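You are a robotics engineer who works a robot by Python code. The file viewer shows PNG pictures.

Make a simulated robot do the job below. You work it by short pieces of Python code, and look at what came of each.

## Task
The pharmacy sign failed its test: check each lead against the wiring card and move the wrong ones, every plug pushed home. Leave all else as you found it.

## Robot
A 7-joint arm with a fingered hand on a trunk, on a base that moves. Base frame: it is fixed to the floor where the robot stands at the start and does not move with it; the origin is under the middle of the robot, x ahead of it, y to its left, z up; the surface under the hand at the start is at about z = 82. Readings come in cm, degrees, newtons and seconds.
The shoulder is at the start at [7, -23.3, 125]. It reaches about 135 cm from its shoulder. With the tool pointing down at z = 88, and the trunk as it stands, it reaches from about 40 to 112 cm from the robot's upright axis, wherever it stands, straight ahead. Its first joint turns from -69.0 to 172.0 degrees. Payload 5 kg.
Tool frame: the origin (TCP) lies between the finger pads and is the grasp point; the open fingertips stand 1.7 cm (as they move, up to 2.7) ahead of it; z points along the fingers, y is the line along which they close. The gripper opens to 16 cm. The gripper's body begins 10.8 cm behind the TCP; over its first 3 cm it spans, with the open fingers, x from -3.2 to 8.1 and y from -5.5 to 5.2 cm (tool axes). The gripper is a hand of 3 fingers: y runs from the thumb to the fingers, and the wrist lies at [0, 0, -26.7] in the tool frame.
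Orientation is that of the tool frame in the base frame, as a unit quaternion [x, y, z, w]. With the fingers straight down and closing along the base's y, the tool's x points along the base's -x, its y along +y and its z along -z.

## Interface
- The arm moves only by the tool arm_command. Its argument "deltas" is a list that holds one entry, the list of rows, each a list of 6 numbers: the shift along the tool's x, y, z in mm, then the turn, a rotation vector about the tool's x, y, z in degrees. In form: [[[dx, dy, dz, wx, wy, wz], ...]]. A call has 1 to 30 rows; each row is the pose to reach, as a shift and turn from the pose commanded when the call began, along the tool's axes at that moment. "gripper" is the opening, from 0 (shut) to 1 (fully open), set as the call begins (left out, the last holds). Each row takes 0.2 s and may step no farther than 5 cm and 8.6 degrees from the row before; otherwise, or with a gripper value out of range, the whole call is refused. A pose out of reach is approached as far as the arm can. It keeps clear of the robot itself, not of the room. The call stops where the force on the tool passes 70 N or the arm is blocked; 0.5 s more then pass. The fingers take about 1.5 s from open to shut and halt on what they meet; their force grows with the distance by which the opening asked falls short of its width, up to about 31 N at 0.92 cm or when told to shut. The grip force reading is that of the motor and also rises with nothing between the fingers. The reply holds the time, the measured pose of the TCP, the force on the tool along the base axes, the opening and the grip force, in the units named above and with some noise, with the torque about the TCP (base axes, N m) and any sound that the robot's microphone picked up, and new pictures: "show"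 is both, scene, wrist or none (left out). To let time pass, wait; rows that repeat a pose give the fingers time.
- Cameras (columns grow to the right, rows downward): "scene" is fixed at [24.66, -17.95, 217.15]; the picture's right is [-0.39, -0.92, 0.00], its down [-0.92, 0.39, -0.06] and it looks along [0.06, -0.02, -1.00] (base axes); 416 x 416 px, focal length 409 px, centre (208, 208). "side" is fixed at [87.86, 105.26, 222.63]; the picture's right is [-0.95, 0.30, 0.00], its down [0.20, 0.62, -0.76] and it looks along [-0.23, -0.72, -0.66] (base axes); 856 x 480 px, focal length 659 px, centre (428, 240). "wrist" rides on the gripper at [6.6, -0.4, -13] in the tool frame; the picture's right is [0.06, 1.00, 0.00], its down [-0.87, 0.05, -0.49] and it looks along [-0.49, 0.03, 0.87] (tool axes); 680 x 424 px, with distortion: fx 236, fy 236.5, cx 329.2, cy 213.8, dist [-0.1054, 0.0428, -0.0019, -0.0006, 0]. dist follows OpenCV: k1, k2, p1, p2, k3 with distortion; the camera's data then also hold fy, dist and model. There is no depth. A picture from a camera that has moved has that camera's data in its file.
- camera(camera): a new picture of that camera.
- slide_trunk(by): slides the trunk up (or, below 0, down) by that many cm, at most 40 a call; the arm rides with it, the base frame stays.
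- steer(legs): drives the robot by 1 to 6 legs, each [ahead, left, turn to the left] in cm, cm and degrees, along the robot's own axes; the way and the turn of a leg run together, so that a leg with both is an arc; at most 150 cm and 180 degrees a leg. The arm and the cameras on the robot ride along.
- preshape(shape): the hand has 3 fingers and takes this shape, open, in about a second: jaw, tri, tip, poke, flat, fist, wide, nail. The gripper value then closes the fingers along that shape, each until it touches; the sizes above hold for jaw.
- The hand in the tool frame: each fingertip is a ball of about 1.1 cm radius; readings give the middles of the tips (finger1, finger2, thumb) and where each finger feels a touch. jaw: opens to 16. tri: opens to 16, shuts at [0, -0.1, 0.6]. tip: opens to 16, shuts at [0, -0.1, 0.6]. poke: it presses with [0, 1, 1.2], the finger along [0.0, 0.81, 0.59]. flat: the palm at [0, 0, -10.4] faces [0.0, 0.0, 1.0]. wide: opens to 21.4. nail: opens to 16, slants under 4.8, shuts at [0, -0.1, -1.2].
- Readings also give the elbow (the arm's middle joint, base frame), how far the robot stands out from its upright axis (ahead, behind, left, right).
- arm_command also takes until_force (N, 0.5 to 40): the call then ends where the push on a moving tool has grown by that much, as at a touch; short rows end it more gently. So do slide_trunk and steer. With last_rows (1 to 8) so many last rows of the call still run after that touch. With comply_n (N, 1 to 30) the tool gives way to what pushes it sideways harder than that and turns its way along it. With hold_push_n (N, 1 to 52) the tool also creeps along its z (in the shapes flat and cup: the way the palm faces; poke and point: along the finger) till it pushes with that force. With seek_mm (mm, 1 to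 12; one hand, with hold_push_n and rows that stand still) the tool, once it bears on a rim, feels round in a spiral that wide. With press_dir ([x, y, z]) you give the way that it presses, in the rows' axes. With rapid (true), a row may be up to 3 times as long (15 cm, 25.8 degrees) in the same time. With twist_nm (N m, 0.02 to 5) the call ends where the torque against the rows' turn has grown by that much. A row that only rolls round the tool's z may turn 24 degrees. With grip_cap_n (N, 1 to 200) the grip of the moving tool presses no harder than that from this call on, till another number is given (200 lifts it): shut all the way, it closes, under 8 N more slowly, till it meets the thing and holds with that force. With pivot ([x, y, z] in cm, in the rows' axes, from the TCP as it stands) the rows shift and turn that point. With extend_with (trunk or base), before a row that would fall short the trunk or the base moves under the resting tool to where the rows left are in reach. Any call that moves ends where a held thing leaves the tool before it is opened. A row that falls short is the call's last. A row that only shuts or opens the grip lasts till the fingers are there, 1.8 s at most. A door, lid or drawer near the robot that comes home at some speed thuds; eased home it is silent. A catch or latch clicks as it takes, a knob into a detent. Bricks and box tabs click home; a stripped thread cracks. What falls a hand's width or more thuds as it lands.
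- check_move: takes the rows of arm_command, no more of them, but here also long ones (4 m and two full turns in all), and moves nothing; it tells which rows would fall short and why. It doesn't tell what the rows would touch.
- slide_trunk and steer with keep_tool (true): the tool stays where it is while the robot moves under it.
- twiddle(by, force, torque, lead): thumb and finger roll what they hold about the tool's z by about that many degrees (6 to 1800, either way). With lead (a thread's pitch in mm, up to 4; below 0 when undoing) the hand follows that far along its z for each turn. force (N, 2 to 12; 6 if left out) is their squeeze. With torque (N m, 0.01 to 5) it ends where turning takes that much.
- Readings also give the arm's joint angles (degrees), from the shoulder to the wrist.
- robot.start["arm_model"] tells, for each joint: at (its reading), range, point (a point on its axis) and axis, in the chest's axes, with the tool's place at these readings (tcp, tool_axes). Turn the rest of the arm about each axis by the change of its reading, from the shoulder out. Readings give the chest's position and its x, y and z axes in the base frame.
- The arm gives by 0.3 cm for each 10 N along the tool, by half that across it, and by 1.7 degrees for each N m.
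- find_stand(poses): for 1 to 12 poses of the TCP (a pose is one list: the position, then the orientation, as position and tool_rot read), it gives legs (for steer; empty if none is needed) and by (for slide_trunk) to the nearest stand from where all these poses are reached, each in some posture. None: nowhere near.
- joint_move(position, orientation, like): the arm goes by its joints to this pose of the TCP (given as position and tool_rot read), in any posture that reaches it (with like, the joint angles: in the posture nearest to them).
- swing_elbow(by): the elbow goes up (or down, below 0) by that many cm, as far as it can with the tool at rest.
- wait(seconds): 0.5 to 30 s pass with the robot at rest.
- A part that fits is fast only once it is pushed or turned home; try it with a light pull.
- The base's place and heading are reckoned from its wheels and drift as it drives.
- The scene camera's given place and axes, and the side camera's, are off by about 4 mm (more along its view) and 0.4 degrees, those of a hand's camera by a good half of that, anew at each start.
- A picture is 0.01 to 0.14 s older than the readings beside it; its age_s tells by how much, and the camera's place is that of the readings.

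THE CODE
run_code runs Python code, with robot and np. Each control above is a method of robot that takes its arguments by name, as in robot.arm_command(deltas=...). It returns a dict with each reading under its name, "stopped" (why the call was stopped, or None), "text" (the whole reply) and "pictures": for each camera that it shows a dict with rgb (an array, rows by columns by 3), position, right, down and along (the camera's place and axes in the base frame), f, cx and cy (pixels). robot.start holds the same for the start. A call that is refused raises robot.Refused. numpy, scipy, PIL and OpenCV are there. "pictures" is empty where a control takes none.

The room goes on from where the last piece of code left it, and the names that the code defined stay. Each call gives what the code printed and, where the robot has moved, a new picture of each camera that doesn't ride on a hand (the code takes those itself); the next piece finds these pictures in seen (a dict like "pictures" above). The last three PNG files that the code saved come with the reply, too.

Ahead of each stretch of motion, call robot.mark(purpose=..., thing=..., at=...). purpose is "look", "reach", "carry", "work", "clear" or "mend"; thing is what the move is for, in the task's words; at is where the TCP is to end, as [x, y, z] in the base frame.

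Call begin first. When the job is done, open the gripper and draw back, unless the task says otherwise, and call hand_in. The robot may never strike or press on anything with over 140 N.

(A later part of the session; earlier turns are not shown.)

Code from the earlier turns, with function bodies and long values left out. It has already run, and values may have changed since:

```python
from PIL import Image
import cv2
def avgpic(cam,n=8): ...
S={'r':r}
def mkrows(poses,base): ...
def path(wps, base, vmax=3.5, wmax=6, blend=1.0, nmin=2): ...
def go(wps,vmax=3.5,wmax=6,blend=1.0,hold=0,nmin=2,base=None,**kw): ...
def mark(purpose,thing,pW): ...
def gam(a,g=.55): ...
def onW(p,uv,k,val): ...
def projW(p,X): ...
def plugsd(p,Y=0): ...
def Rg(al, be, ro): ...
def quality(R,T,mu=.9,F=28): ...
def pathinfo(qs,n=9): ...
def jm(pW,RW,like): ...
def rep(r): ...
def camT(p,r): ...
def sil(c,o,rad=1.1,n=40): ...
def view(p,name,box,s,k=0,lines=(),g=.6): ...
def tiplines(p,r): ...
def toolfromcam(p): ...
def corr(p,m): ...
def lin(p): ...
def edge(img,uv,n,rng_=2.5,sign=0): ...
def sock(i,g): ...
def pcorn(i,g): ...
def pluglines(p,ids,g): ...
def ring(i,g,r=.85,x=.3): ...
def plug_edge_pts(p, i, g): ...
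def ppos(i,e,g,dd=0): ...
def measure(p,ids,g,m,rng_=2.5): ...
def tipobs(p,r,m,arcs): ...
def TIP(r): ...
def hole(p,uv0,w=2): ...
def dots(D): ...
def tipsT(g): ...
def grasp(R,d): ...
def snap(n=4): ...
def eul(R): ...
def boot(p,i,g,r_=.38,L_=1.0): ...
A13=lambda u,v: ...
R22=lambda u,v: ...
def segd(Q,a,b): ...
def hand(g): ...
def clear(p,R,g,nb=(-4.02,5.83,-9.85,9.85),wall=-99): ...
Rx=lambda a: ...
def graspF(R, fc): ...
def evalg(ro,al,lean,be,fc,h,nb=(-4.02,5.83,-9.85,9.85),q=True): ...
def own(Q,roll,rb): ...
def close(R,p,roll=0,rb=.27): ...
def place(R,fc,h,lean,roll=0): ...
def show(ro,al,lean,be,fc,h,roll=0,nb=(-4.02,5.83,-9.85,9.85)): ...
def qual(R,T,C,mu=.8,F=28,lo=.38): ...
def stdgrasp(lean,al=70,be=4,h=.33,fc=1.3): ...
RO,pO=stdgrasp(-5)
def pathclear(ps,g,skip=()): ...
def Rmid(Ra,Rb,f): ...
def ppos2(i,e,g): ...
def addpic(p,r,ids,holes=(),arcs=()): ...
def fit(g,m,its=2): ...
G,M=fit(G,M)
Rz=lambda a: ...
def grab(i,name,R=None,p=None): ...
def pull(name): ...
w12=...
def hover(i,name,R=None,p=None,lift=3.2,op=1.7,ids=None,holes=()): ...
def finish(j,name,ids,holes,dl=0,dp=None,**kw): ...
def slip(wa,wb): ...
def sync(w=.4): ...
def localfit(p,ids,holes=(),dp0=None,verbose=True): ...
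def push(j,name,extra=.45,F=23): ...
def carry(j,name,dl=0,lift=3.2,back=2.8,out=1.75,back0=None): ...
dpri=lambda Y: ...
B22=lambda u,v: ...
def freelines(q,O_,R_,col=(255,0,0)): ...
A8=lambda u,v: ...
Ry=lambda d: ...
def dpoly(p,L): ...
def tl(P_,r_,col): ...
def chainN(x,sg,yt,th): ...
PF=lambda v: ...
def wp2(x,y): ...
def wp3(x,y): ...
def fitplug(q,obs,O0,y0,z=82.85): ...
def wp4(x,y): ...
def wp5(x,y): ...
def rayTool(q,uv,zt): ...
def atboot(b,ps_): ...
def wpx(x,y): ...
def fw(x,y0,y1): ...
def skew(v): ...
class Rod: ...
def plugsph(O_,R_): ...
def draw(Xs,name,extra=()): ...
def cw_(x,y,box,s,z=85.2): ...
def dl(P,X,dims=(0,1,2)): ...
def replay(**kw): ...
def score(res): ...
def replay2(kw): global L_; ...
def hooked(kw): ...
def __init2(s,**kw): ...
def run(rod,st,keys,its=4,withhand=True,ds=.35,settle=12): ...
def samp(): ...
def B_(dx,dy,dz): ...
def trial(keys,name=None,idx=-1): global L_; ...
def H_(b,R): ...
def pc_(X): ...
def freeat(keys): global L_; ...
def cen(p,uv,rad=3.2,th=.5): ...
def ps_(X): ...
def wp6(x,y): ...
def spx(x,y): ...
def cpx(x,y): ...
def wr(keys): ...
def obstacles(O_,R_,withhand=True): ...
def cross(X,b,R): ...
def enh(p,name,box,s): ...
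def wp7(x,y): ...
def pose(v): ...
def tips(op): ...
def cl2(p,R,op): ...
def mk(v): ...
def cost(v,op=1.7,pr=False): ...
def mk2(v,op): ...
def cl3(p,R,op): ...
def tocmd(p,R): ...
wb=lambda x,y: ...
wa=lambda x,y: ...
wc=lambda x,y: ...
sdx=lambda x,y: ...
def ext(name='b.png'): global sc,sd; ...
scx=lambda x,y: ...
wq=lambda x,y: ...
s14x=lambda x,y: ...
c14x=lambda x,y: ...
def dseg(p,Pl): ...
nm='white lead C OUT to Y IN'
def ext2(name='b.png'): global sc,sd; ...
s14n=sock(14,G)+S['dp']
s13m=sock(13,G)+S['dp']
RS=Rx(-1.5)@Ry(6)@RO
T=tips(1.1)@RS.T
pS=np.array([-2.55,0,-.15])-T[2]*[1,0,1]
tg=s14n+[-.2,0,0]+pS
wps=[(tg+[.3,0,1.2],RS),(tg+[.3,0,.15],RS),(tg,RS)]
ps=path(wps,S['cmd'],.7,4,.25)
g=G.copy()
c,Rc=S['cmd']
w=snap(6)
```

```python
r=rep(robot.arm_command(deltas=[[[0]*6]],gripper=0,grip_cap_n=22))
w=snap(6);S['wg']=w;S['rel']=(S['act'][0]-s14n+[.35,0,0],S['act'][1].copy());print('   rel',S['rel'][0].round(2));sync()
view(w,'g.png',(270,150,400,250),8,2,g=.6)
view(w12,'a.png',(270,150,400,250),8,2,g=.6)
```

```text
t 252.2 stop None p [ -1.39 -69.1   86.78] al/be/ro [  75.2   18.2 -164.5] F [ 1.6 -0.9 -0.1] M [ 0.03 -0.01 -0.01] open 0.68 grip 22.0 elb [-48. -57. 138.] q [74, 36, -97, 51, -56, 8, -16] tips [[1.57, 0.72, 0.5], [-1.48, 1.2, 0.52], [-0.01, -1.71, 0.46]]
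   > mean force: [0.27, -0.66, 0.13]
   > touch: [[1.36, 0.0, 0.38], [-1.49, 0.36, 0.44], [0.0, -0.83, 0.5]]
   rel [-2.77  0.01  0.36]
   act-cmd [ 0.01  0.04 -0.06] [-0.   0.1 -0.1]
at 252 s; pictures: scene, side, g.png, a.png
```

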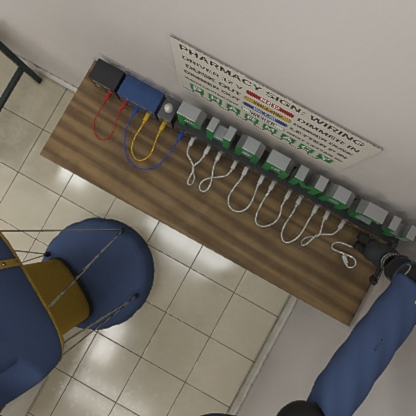

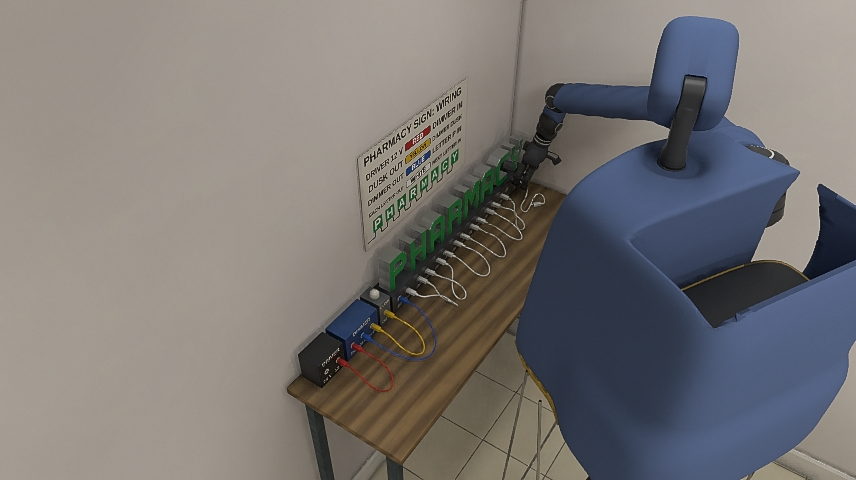

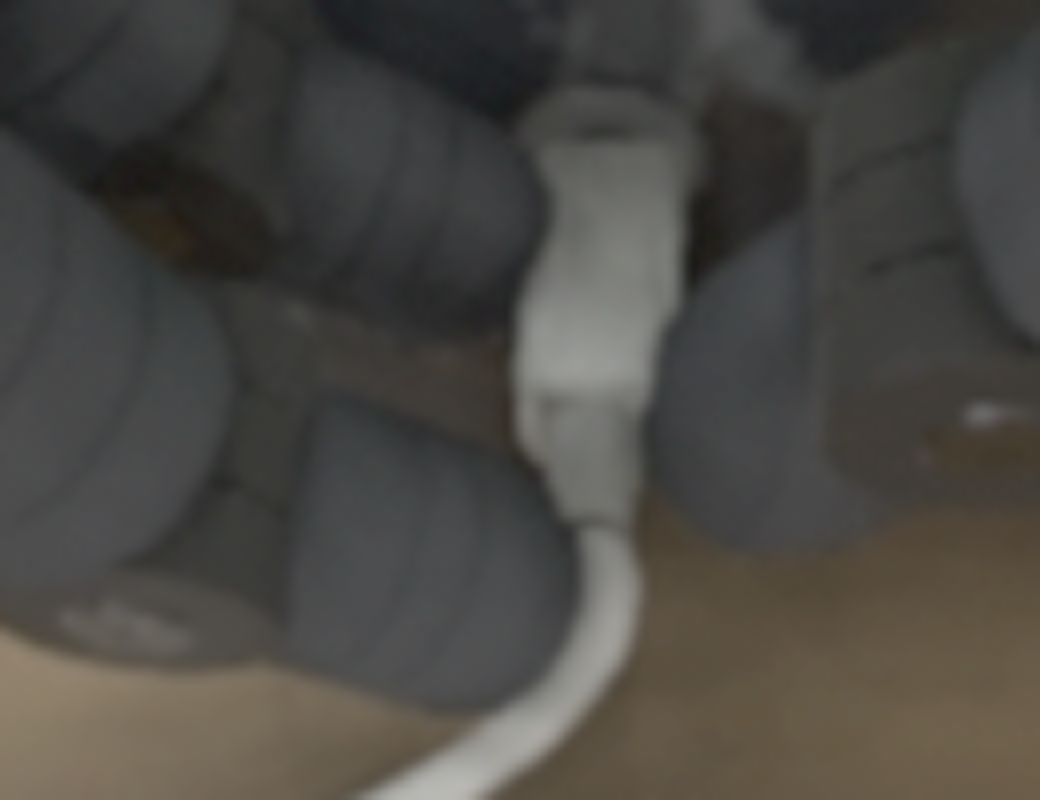

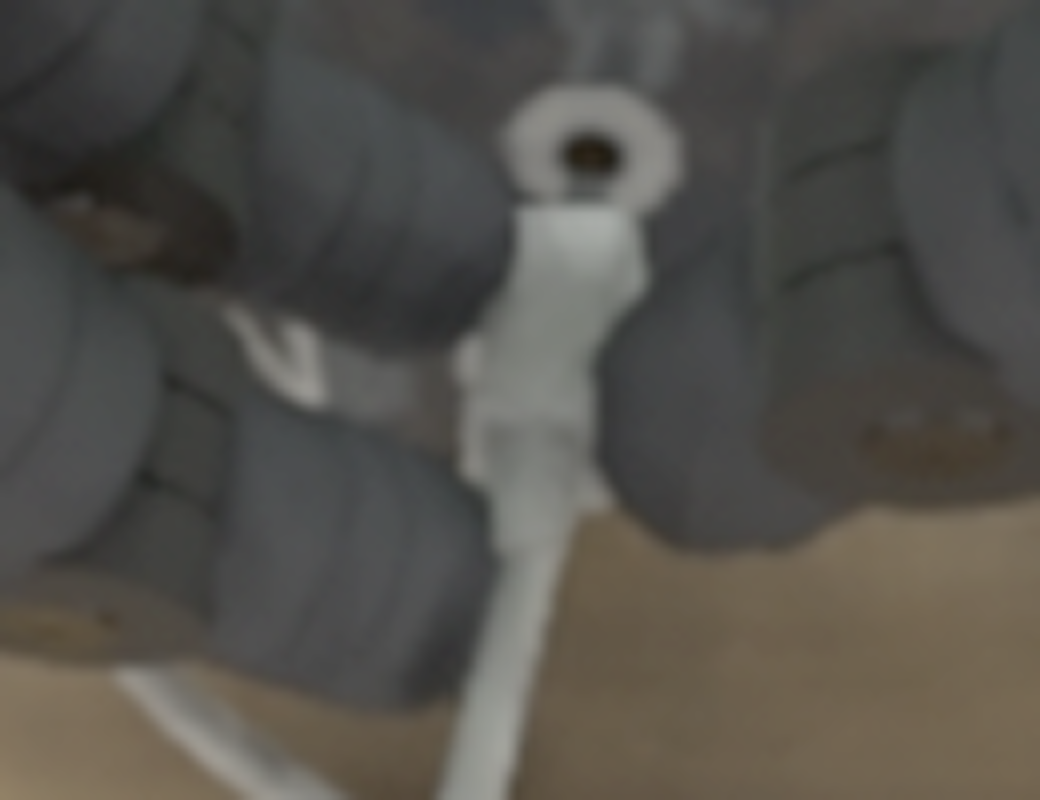

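```python
c,R=S['cmd'];mark('work',nm,c+[-1.35,0,0])
r=go([(c+[-1.35,0,-.05],R)],vmax=.6,until_force=25)
w=snap(8);sh,cc=slip(S['wg'],w);print('slip',sh,cc);S['wout']=w;sync()
view(w,'a.png',(270,150,400,250),8,2,g=.6)
a,Ra=S['act'];rel,Rr=S['rel'];Rp=Ra@Rr.T@Rz(3.5);Op=a-Ra@Rr.T@rel
view(w,'c.png',(270,150,400,250),8,2,freelines(corr(w,M),Op,Rp)+[(projW(corr(w,M),ring(14,g)),(255,0,0))],g=.6)
```

```text
t 253.4 stop None p [ -2.75 -69.08  86.86] al/be/ro [  75.2   18.3 -164.6] F [-0.3 -0.1  1.8] M [-0.03 -0.04  0.01] open 0.61 grip 22.0 elb [-49. -57. 138.] q [74, 38, -96, 53, -56, 7, -16] tips [[1.57, 0.72, 0.5], [-1.44, 1.13, 0.57], [-0.01, -1.71, 0.46]]
   > touch: [[1.16, 0.01, 0.29], [-1.48, 0.42, 0.56], [0.03, -0.76, 0.44]]
   > heard: pop
slip [ 0.2 -0.2] 0.9729185700416565
   act-cmd [ 0.16 -0.05  0.03] [-0.  -0.  -0.1]
at 254 s; pictures: scene, side, a.png, c.png
```

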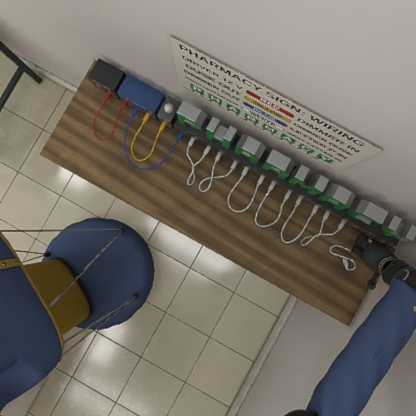

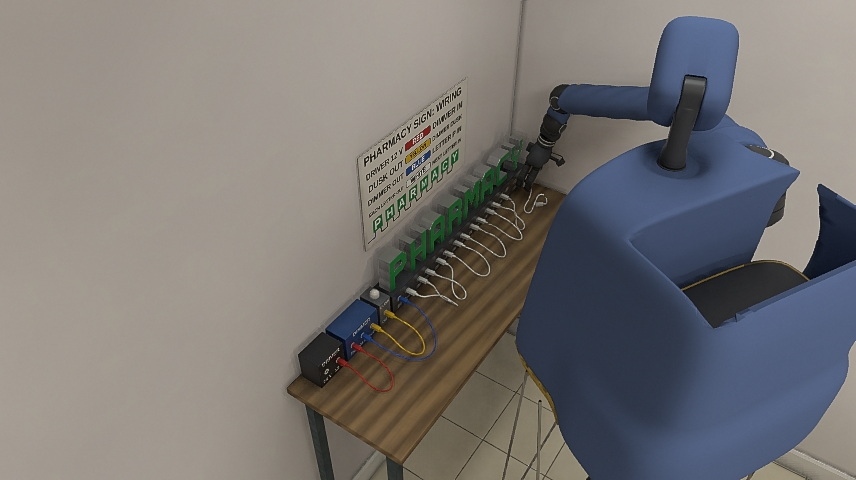

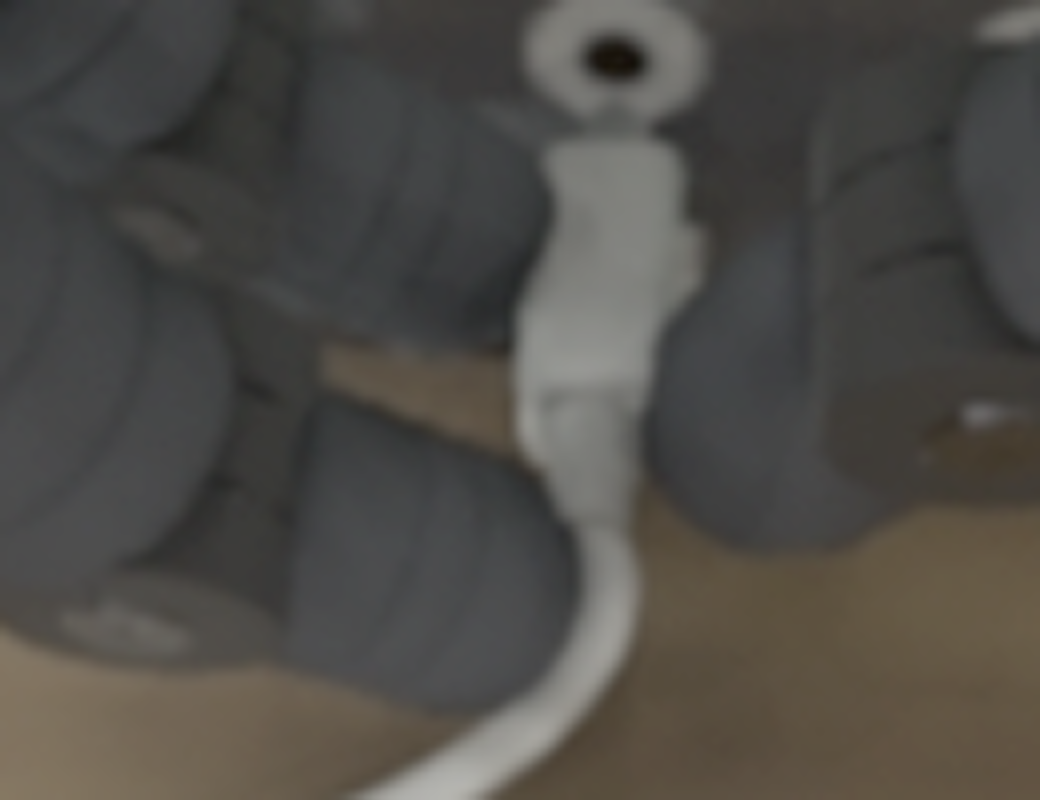

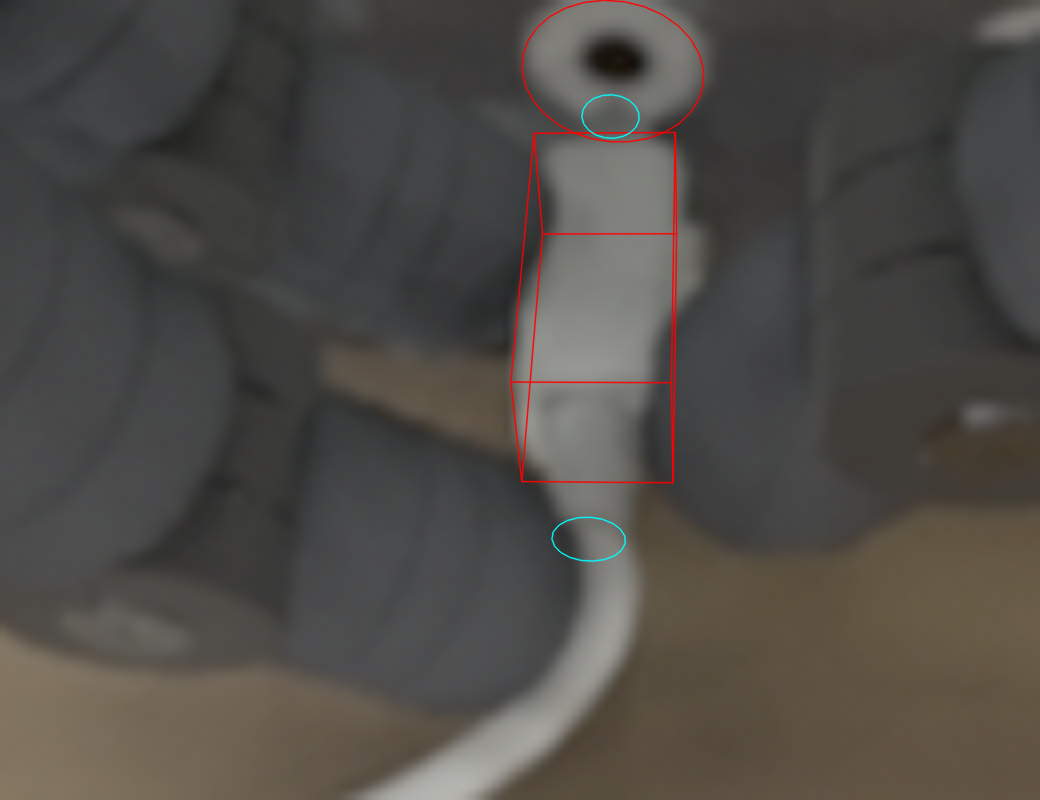

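```python
rel,Rr=S['rel'];Q=Rx(7)@Rz(-1.5);c,R=S['cmd'];tg=s13m+Q@rel;Rt=Q@Rr
print(pathclear([(tg,Rt)],.7,skip=(13,14)).round(2),(np.array(S['r']['fingertips'])@Rt.T+tg-s13m).round(2))
wps=[(c+[-.3,1,.05],R),(tg+[-2.0,-1,0.05],Rt),(tg+[-1.75,0,0],Rt)]
mark('carry',nm,wps[-1][0]);S['ins']=(Q@rel,Rt)
r=go(wps,1.6,5,1.0)
w=snap(8);sync();print('slip',slip(S['wg'],w));g=G.copy();g[:3]+=S['dp']
a,Ra=S['act'];Rp=Ra@Rr.T@Rz(3.5);Op=a-Ra@Rr.T@rel;print('plug-socket',(Op-s13m).round(2))
view(w,'c.png',(270,160,400,260),8,2,freelines(corr(w,M),Op,Rp)+[(projW(corr(w,M),ring(13,g)),(255,0,0))],g=.6)
view(w,'b.png',(150,20,560,260),3,2,pluglines(corr(w,M),[10,11,12],g)+[(projW(corr(w,M),ring(j,g)),(255,0,0)) for j in (14,15)],g=.6)
dpn=localfit(w,[],(13,));print(dpn)
```

```text
[[2.86 0.41 0.35 0.38 4.71]] [[-4.19  0.87 -0.35]
 [-1.27  1.24  0.39]
 [-2.59 -1.55 -0.39]]
t 255.1 stop None p [ -3.02 -63.21  86.82] al/be/ro [  72.2   37.6 -143. ] F [-0.2 -0.5  0.5] M [0.02 0.02 0.  ] open 0.61 grip 22.1 elb [-50. -57. 137.] q [72, 39, -93, 58, -58, 9, -11] tips [[1.57, 0.72, 0.5], [-1.44, 1.13, 0.57], [-0.01, -1.71, 0.46]]
   > touch: [[1.14, -0.03, 0.28], [-1.54, 0.52, 0.54], [-0.01, -0.82, 0.57]]
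   act-cmd [-0.18  0.11  0.07] [-0.1 -0.3  0.3]
slip (array([ 0.2, -0.2]), 0.9851047992706299)
plug-socket [-1.92  0.13  0.08]
dp [-0.04  0.2   0.17] prior [-0.13  0.    0.1 ] n 0 cost 1.4
[-0.035393    0.20294279  0.17240089]
at 255 s; pictures: scene, side, c.png, b.png
```

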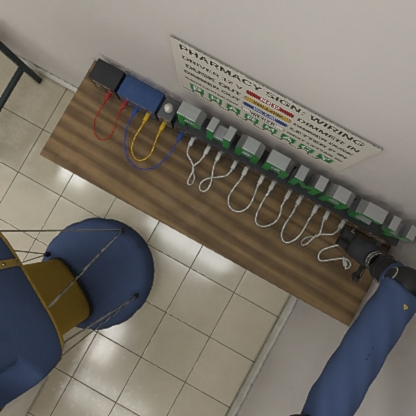

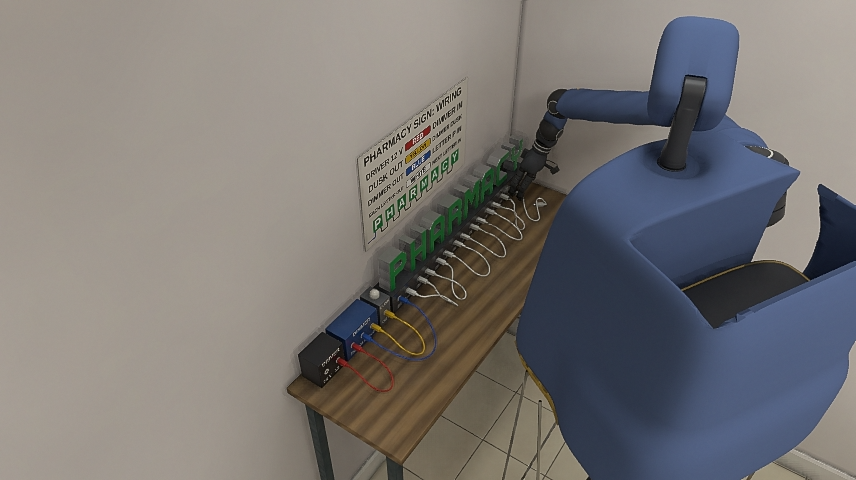

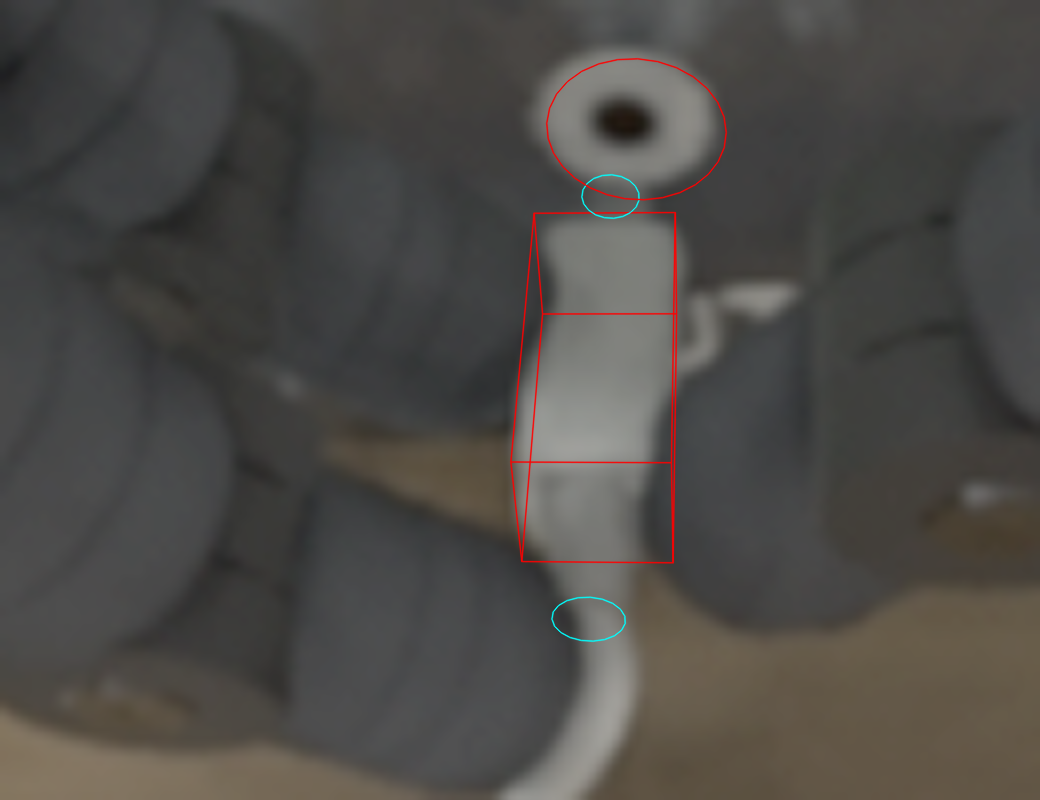

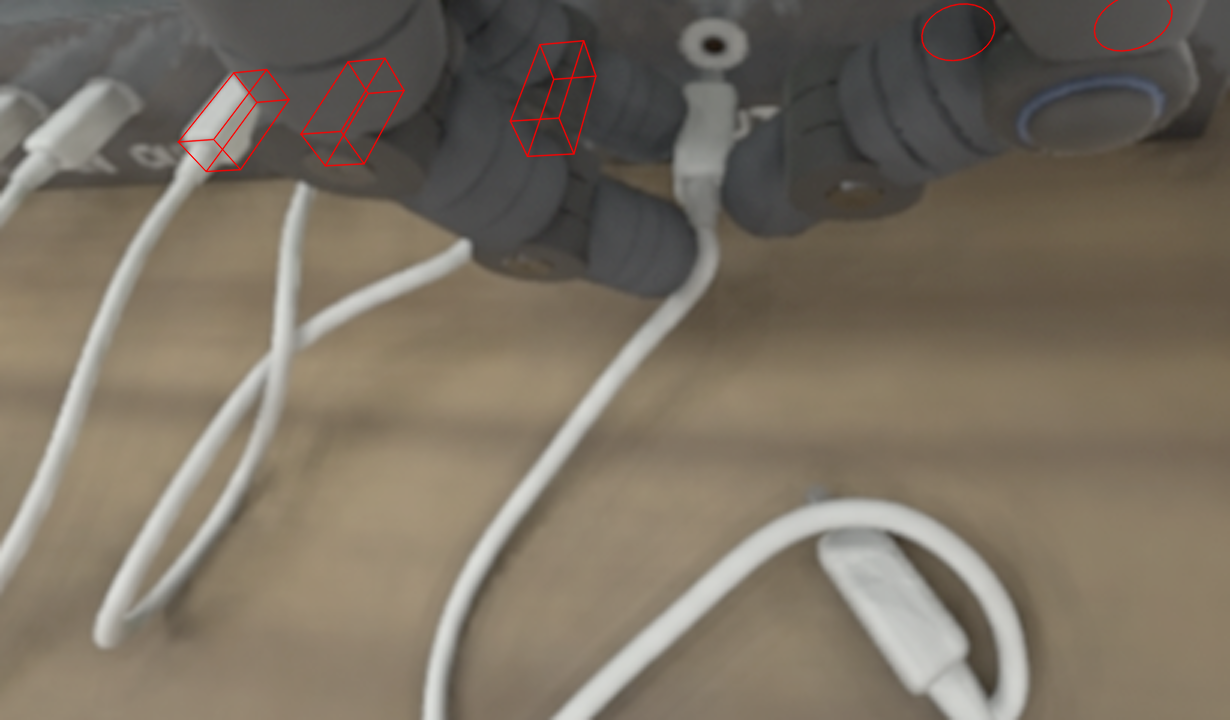

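```python
c,R=S['cmd'];a=S['act'][0]
end=c+[(tg-a)[0]+.45,0,-.03]
mark('work',nm,tg)
r=go([(end,R)],vmax=.32,until_force=23)
w=snap(6);print('short of seat',(tg-S['act'][0]).round(2),'slip',slip(S['wg'],w))
view(w,'a.png',(270,160,400,260),8,2,[],g=.6)
Image.fromarray(cv2.resize(np.rot90(gam(w['rgb'],.6),2),None,fx=2,fy=2,interpolation=cv2.INTER_CUBIC)).save('c.png')
```

```text
t 257.4 stop None p [ -1.02 -63.34  86.85] al/be/ro [  72.2   38.7 -141.8] F [-14.8   2.7   3.3] M [0.02 0.01 0.03] open 0.66 grip 21.8 elb [-48. -57. 137.] q [72, 36, -94, 53, -59, 11, -12] tips [[1.57, 0.72, 0.5], [-1.48, 1.19, 0.61], [-0.01, -1.71, 0.46]]
   > touch: [[1.29, 0.03, 0.31], [-1.53, 0.37, 0.47], [-0.09, -0.76, 0.41]]
   > heard: snap
short of seat [-0.08  0.14 -0.04] slip (array([ 0.8, -0.8]), 0.9616813063621521)
at 257 s; pictures: scene, side, a.png, c.png
```

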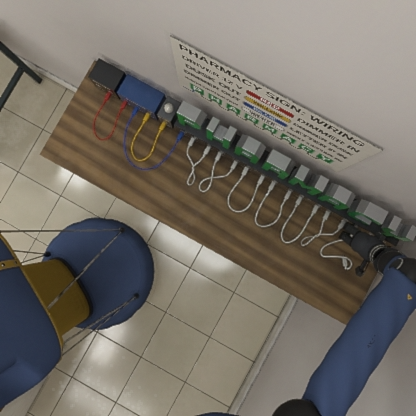

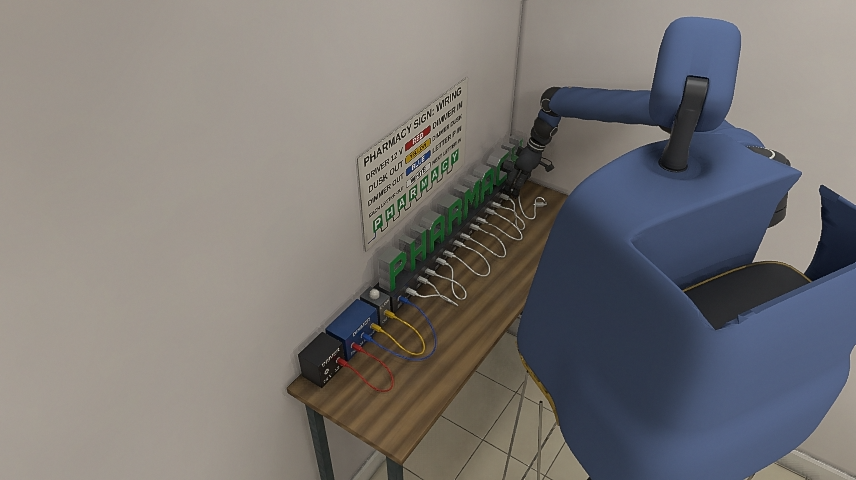

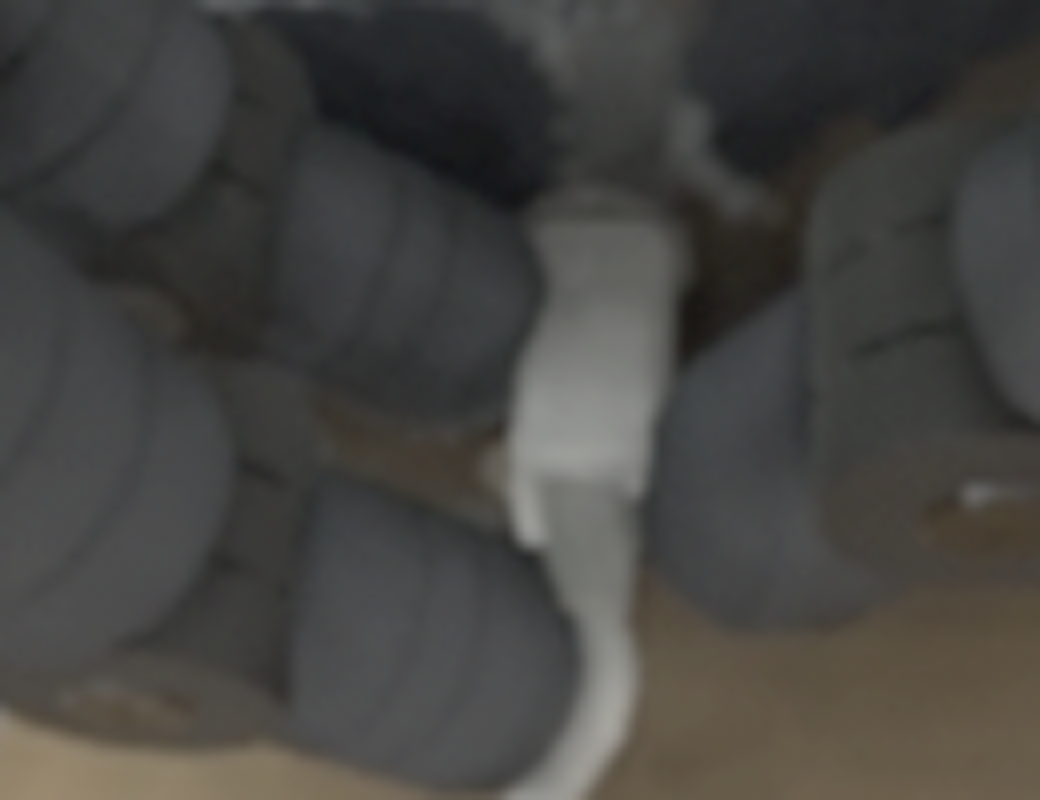

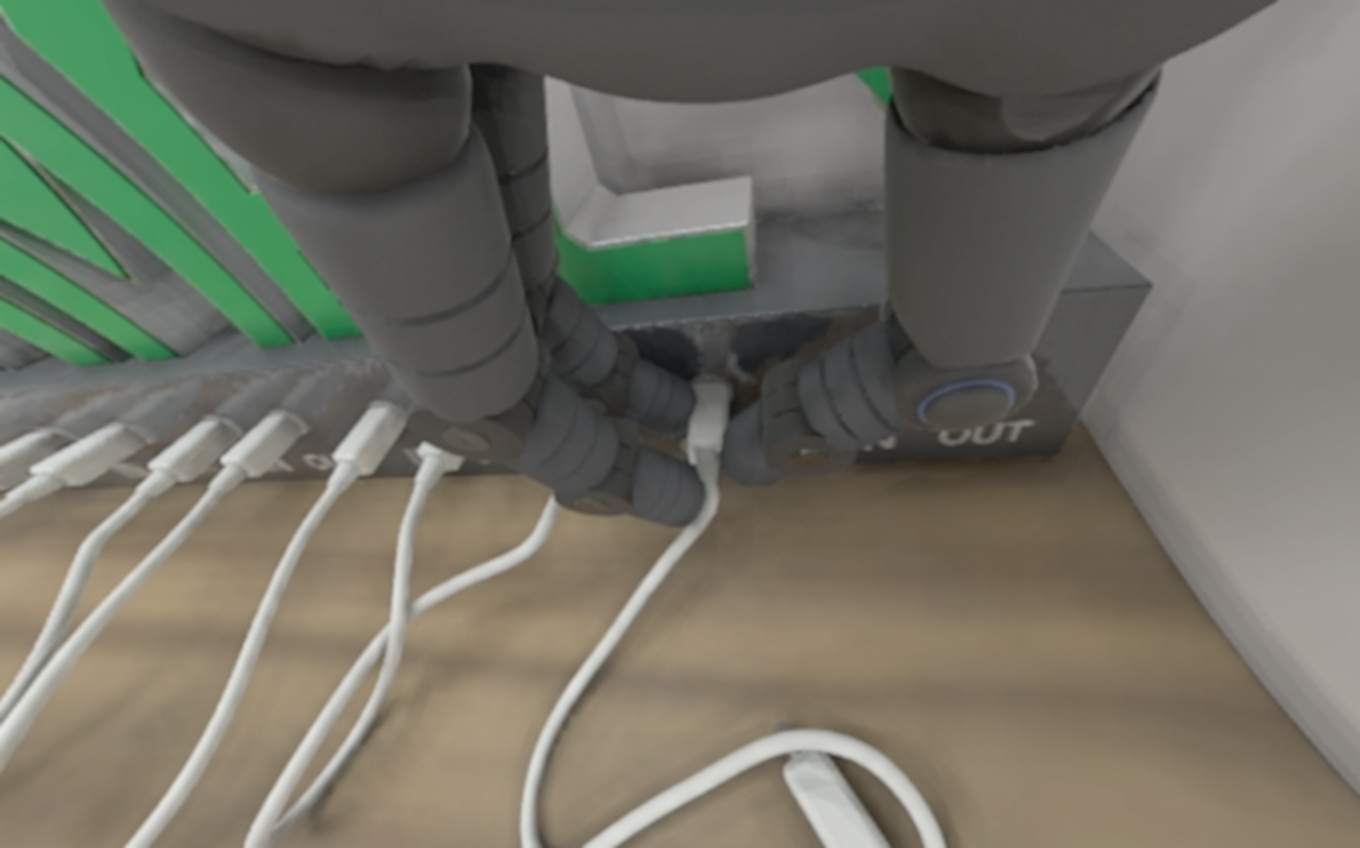

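```python
sd=avgpic('side',12);sc=avgpic('scene',12);w=snap(8);S['w13']=w;q=corr(w,M)
A=cv2.resize(gam(sd['rgb'][180:230,505:555],.7),None,fx=14,fy=14,interpolation=cv2.INTER_CUBIC)
B=cv2.resize(gam(sc['rgb'][228:278,312:362],.7),None,fx=14,fy=14,interpolation=cv2.INTER_CUBIC)
Image.fromarray(np.hstack([A,B])).save('b.png')
print(onW(q,wc(785/2,730/2),2,82.65).round(1),onW(q,wc(805/2,762/2),2,83.0).round(1),onW(q,wc(860/2,845/2),2,83.25).round(1))
```

```text
[ -7.9 -65.5  82.6] [ -8.6 -66.   83. ] [-10.1 -67.2  83.2]
at 257 s; pictures: b.png
```

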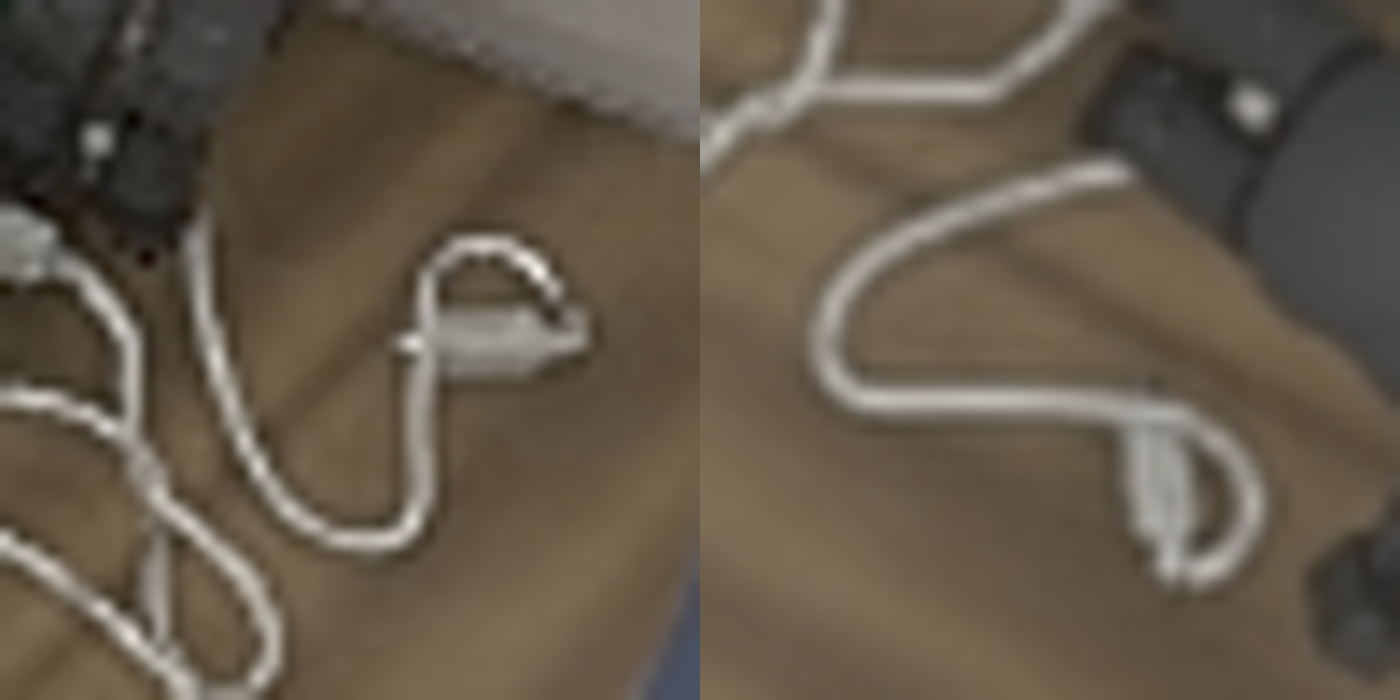

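```python
RVV=np.diag([-1.,1,-1])
c,Rc=S['cmd'];a=S['act'][0]
c0=np.array([a[0]-.12,c[1],c[2]])
hv=np.array([-10.5,-67.0,91.0]);Rh=Rz(36)@RVV
wps=[(c0+[-.15,0,2.6],Rc),(c0+[-2.5,-.8,5.2],Rmid(Rc,Rh,.25)),(hv,Rh)]
ps=[(c0,Rc),(c0,Rc)]+path(wps,(c0,Rc),2.6,6.5,1.5)
print(np.c_[np.array([p for p,R in ps]),pathclear(ps,1.7,skip=(13,14))].round(2))
rows=np.round(mkrows(ps,S['cmd']),3).tolist();print(robot.check_move(deltas=[rows])['text'])
mark('clear',nm,hv)
r=rep(robot.arm_command(deltas=[rows],gripper=1.7/16));S['cmd']=None if r['stopped'] else ps[-1]
w=snap(8);sync();S['wh2']=w
Image.fromarray(cv2.resize(np.rot90(gam(w['rgb'],.6),2),None,fx=2,fy=2,interpolation=cv2.INTER_CUBIC)).save('c.png')
ext()
```

```text
[[ -1.06 -63.18  86.88   2.77   0.47  -0.01   0.05   4.75]
 [ -1.06 -63.18  86.88   2.77   0.47  -0.01   0.05   4.75]
 [ -1.13 -63.18  88.08   3.97   0.54   0.74   0.73   4.75]
 [ -1.47 -63.27  89.61   5.52   0.96   1.99   1.94   4.74]
 [ -2.57 -63.64  90.98   6.94   2.57   3.32   3.66   4.74]
 [ -3.84 -64.1   91.95   7.96   4.25   4.47   4.66   4.79]
 [ -5.17 -64.68  91.83   7.9    5.53   5.07   5.     4.86]
 [ -6.49 -65.25  91.62   7.75   6.32   5.96   5.65   5.02]
 [ -7.75 -65.8   91.43   7.6    6.87   7.05   6.56   5.25]
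 [ -8.87 -66.29  91.25   7.46   7.41   8.14   7.53   5.19]
 [ -9.8  -66.69  91.11   7.34   7.9    9.12   8.43   5.1 ]
 [-10.5  -67.    91.     7.25   8.29   9.89   9.16   5.05]]
every row is in reach
fingertips at the last pose, as now bent (base frame): [[-4.2, -53.8, 90.4], [-1.2, -54.1, 90.4], [-3.4, -56.5, 90.6]]
t 260.2 stop None p [-10.55 -67.18  90.98] al/be/ro [ 90.    0.  143.9] F [-0.7 -1.1  0. ] M [-0.03  0.03  0.02] open 1.67 grip 0.0 elb [-49. -59. 144.] q [82, 40, -107, 64, -67, 4, -39] tips [[1.52, 1.98, 0.66], [-1.51, 1.9, 0.73], [-0.09, -2.07, 0.51]]
   act-cmd [ 0.01 -0.2   0.12] [0.1 0.1 0.1]
at 260 s; pictures: scene, side, c.png, b.png
```

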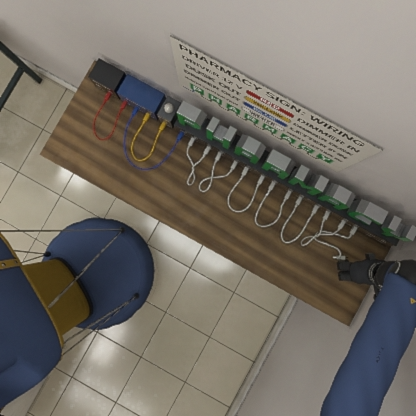

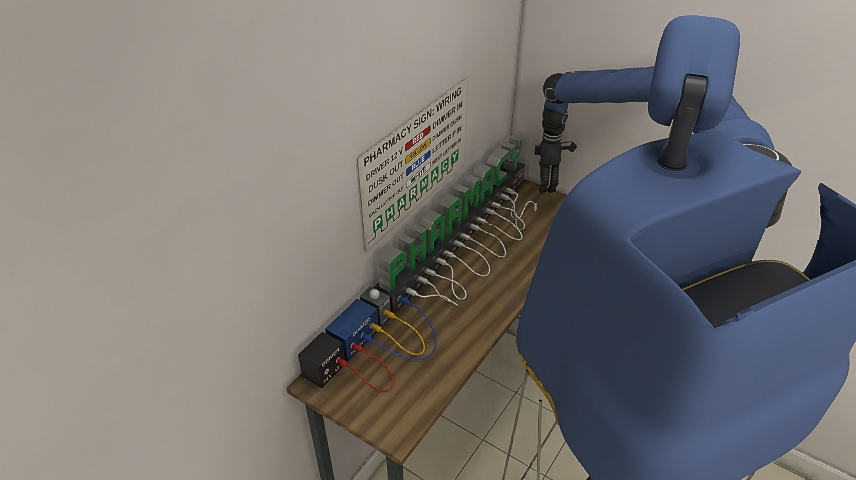

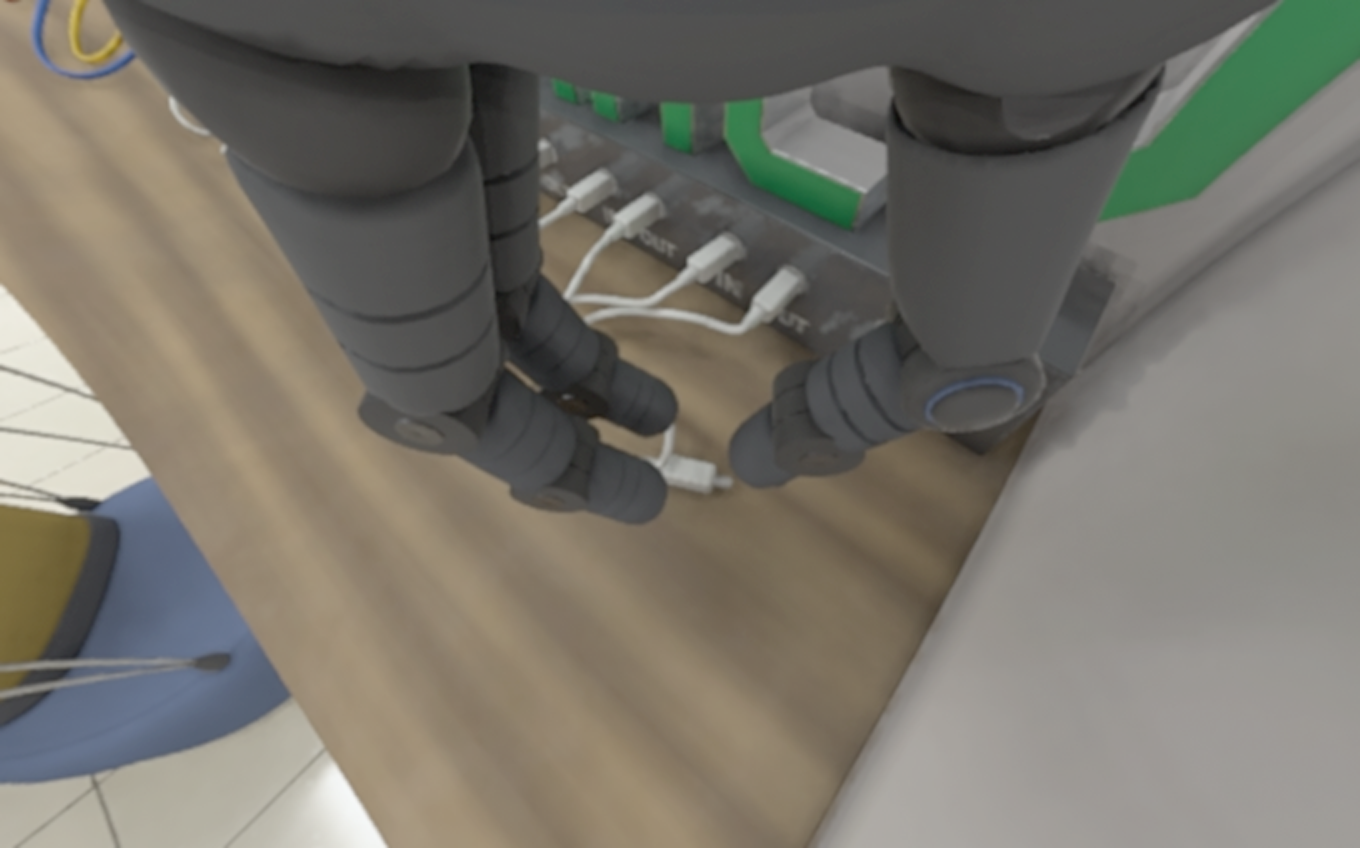

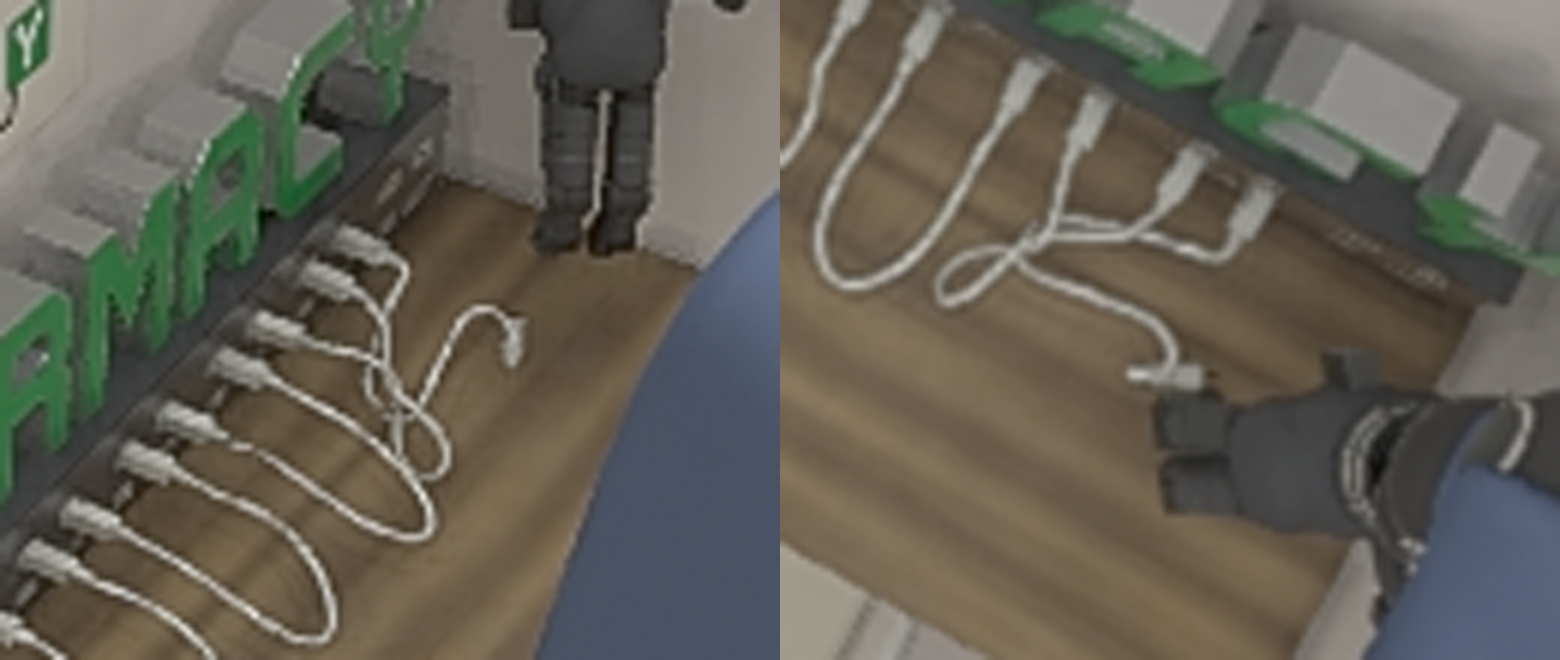

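```python
mark('reach',nm,S['cmd'][0])
r=rep(robot.preshape(shape='nail'))
w=snap(10);S['wn']=w
view(w,'c.png',(250,130,450,320),6,2,[],g=.7)
Image.fromarray(cv2.resize(np.rot90(gam(w['rgb'],.6),2),None,fx=2,fy=2,interpolation=cv2.INTER_CUBIC)).save('a.png')
sd=avgpic('side',12);sc=avgpic('scene',12)
A=cv2.resize(gam(sd['rgb'][180:230,498:548],.7),None,fx=14,fy=14,interpolation=cv2.INTER_CUBIC)
B=cv2.resize(gam(sc['rgb'][218:268,308:358],.7),None,fx=14,fy=14,interpolation=cv2.INTER_CUBIC)
Image.fromarray(np.hstack([A,B])).save('b.png')
```

```text
t 261.1 stop None p [-10.57 -67.15  90.97] al/be/ro [ 89.8 178.8 -37.2] F [-0.   0.1 -0.2] M [-0.05  0.03  0.03] open 15.98 grip 0.1 elb [-49. -59. 144.] q [82, 40, -107, 64, -67, 4, -39] tips [[1.47, 8.81, 0.64], [-1.56, 8.92, 0.73], [-0.02, -8.98, 0.56]]
at 261 s; pictures: scene, side, c.png, a.png, b.png
```

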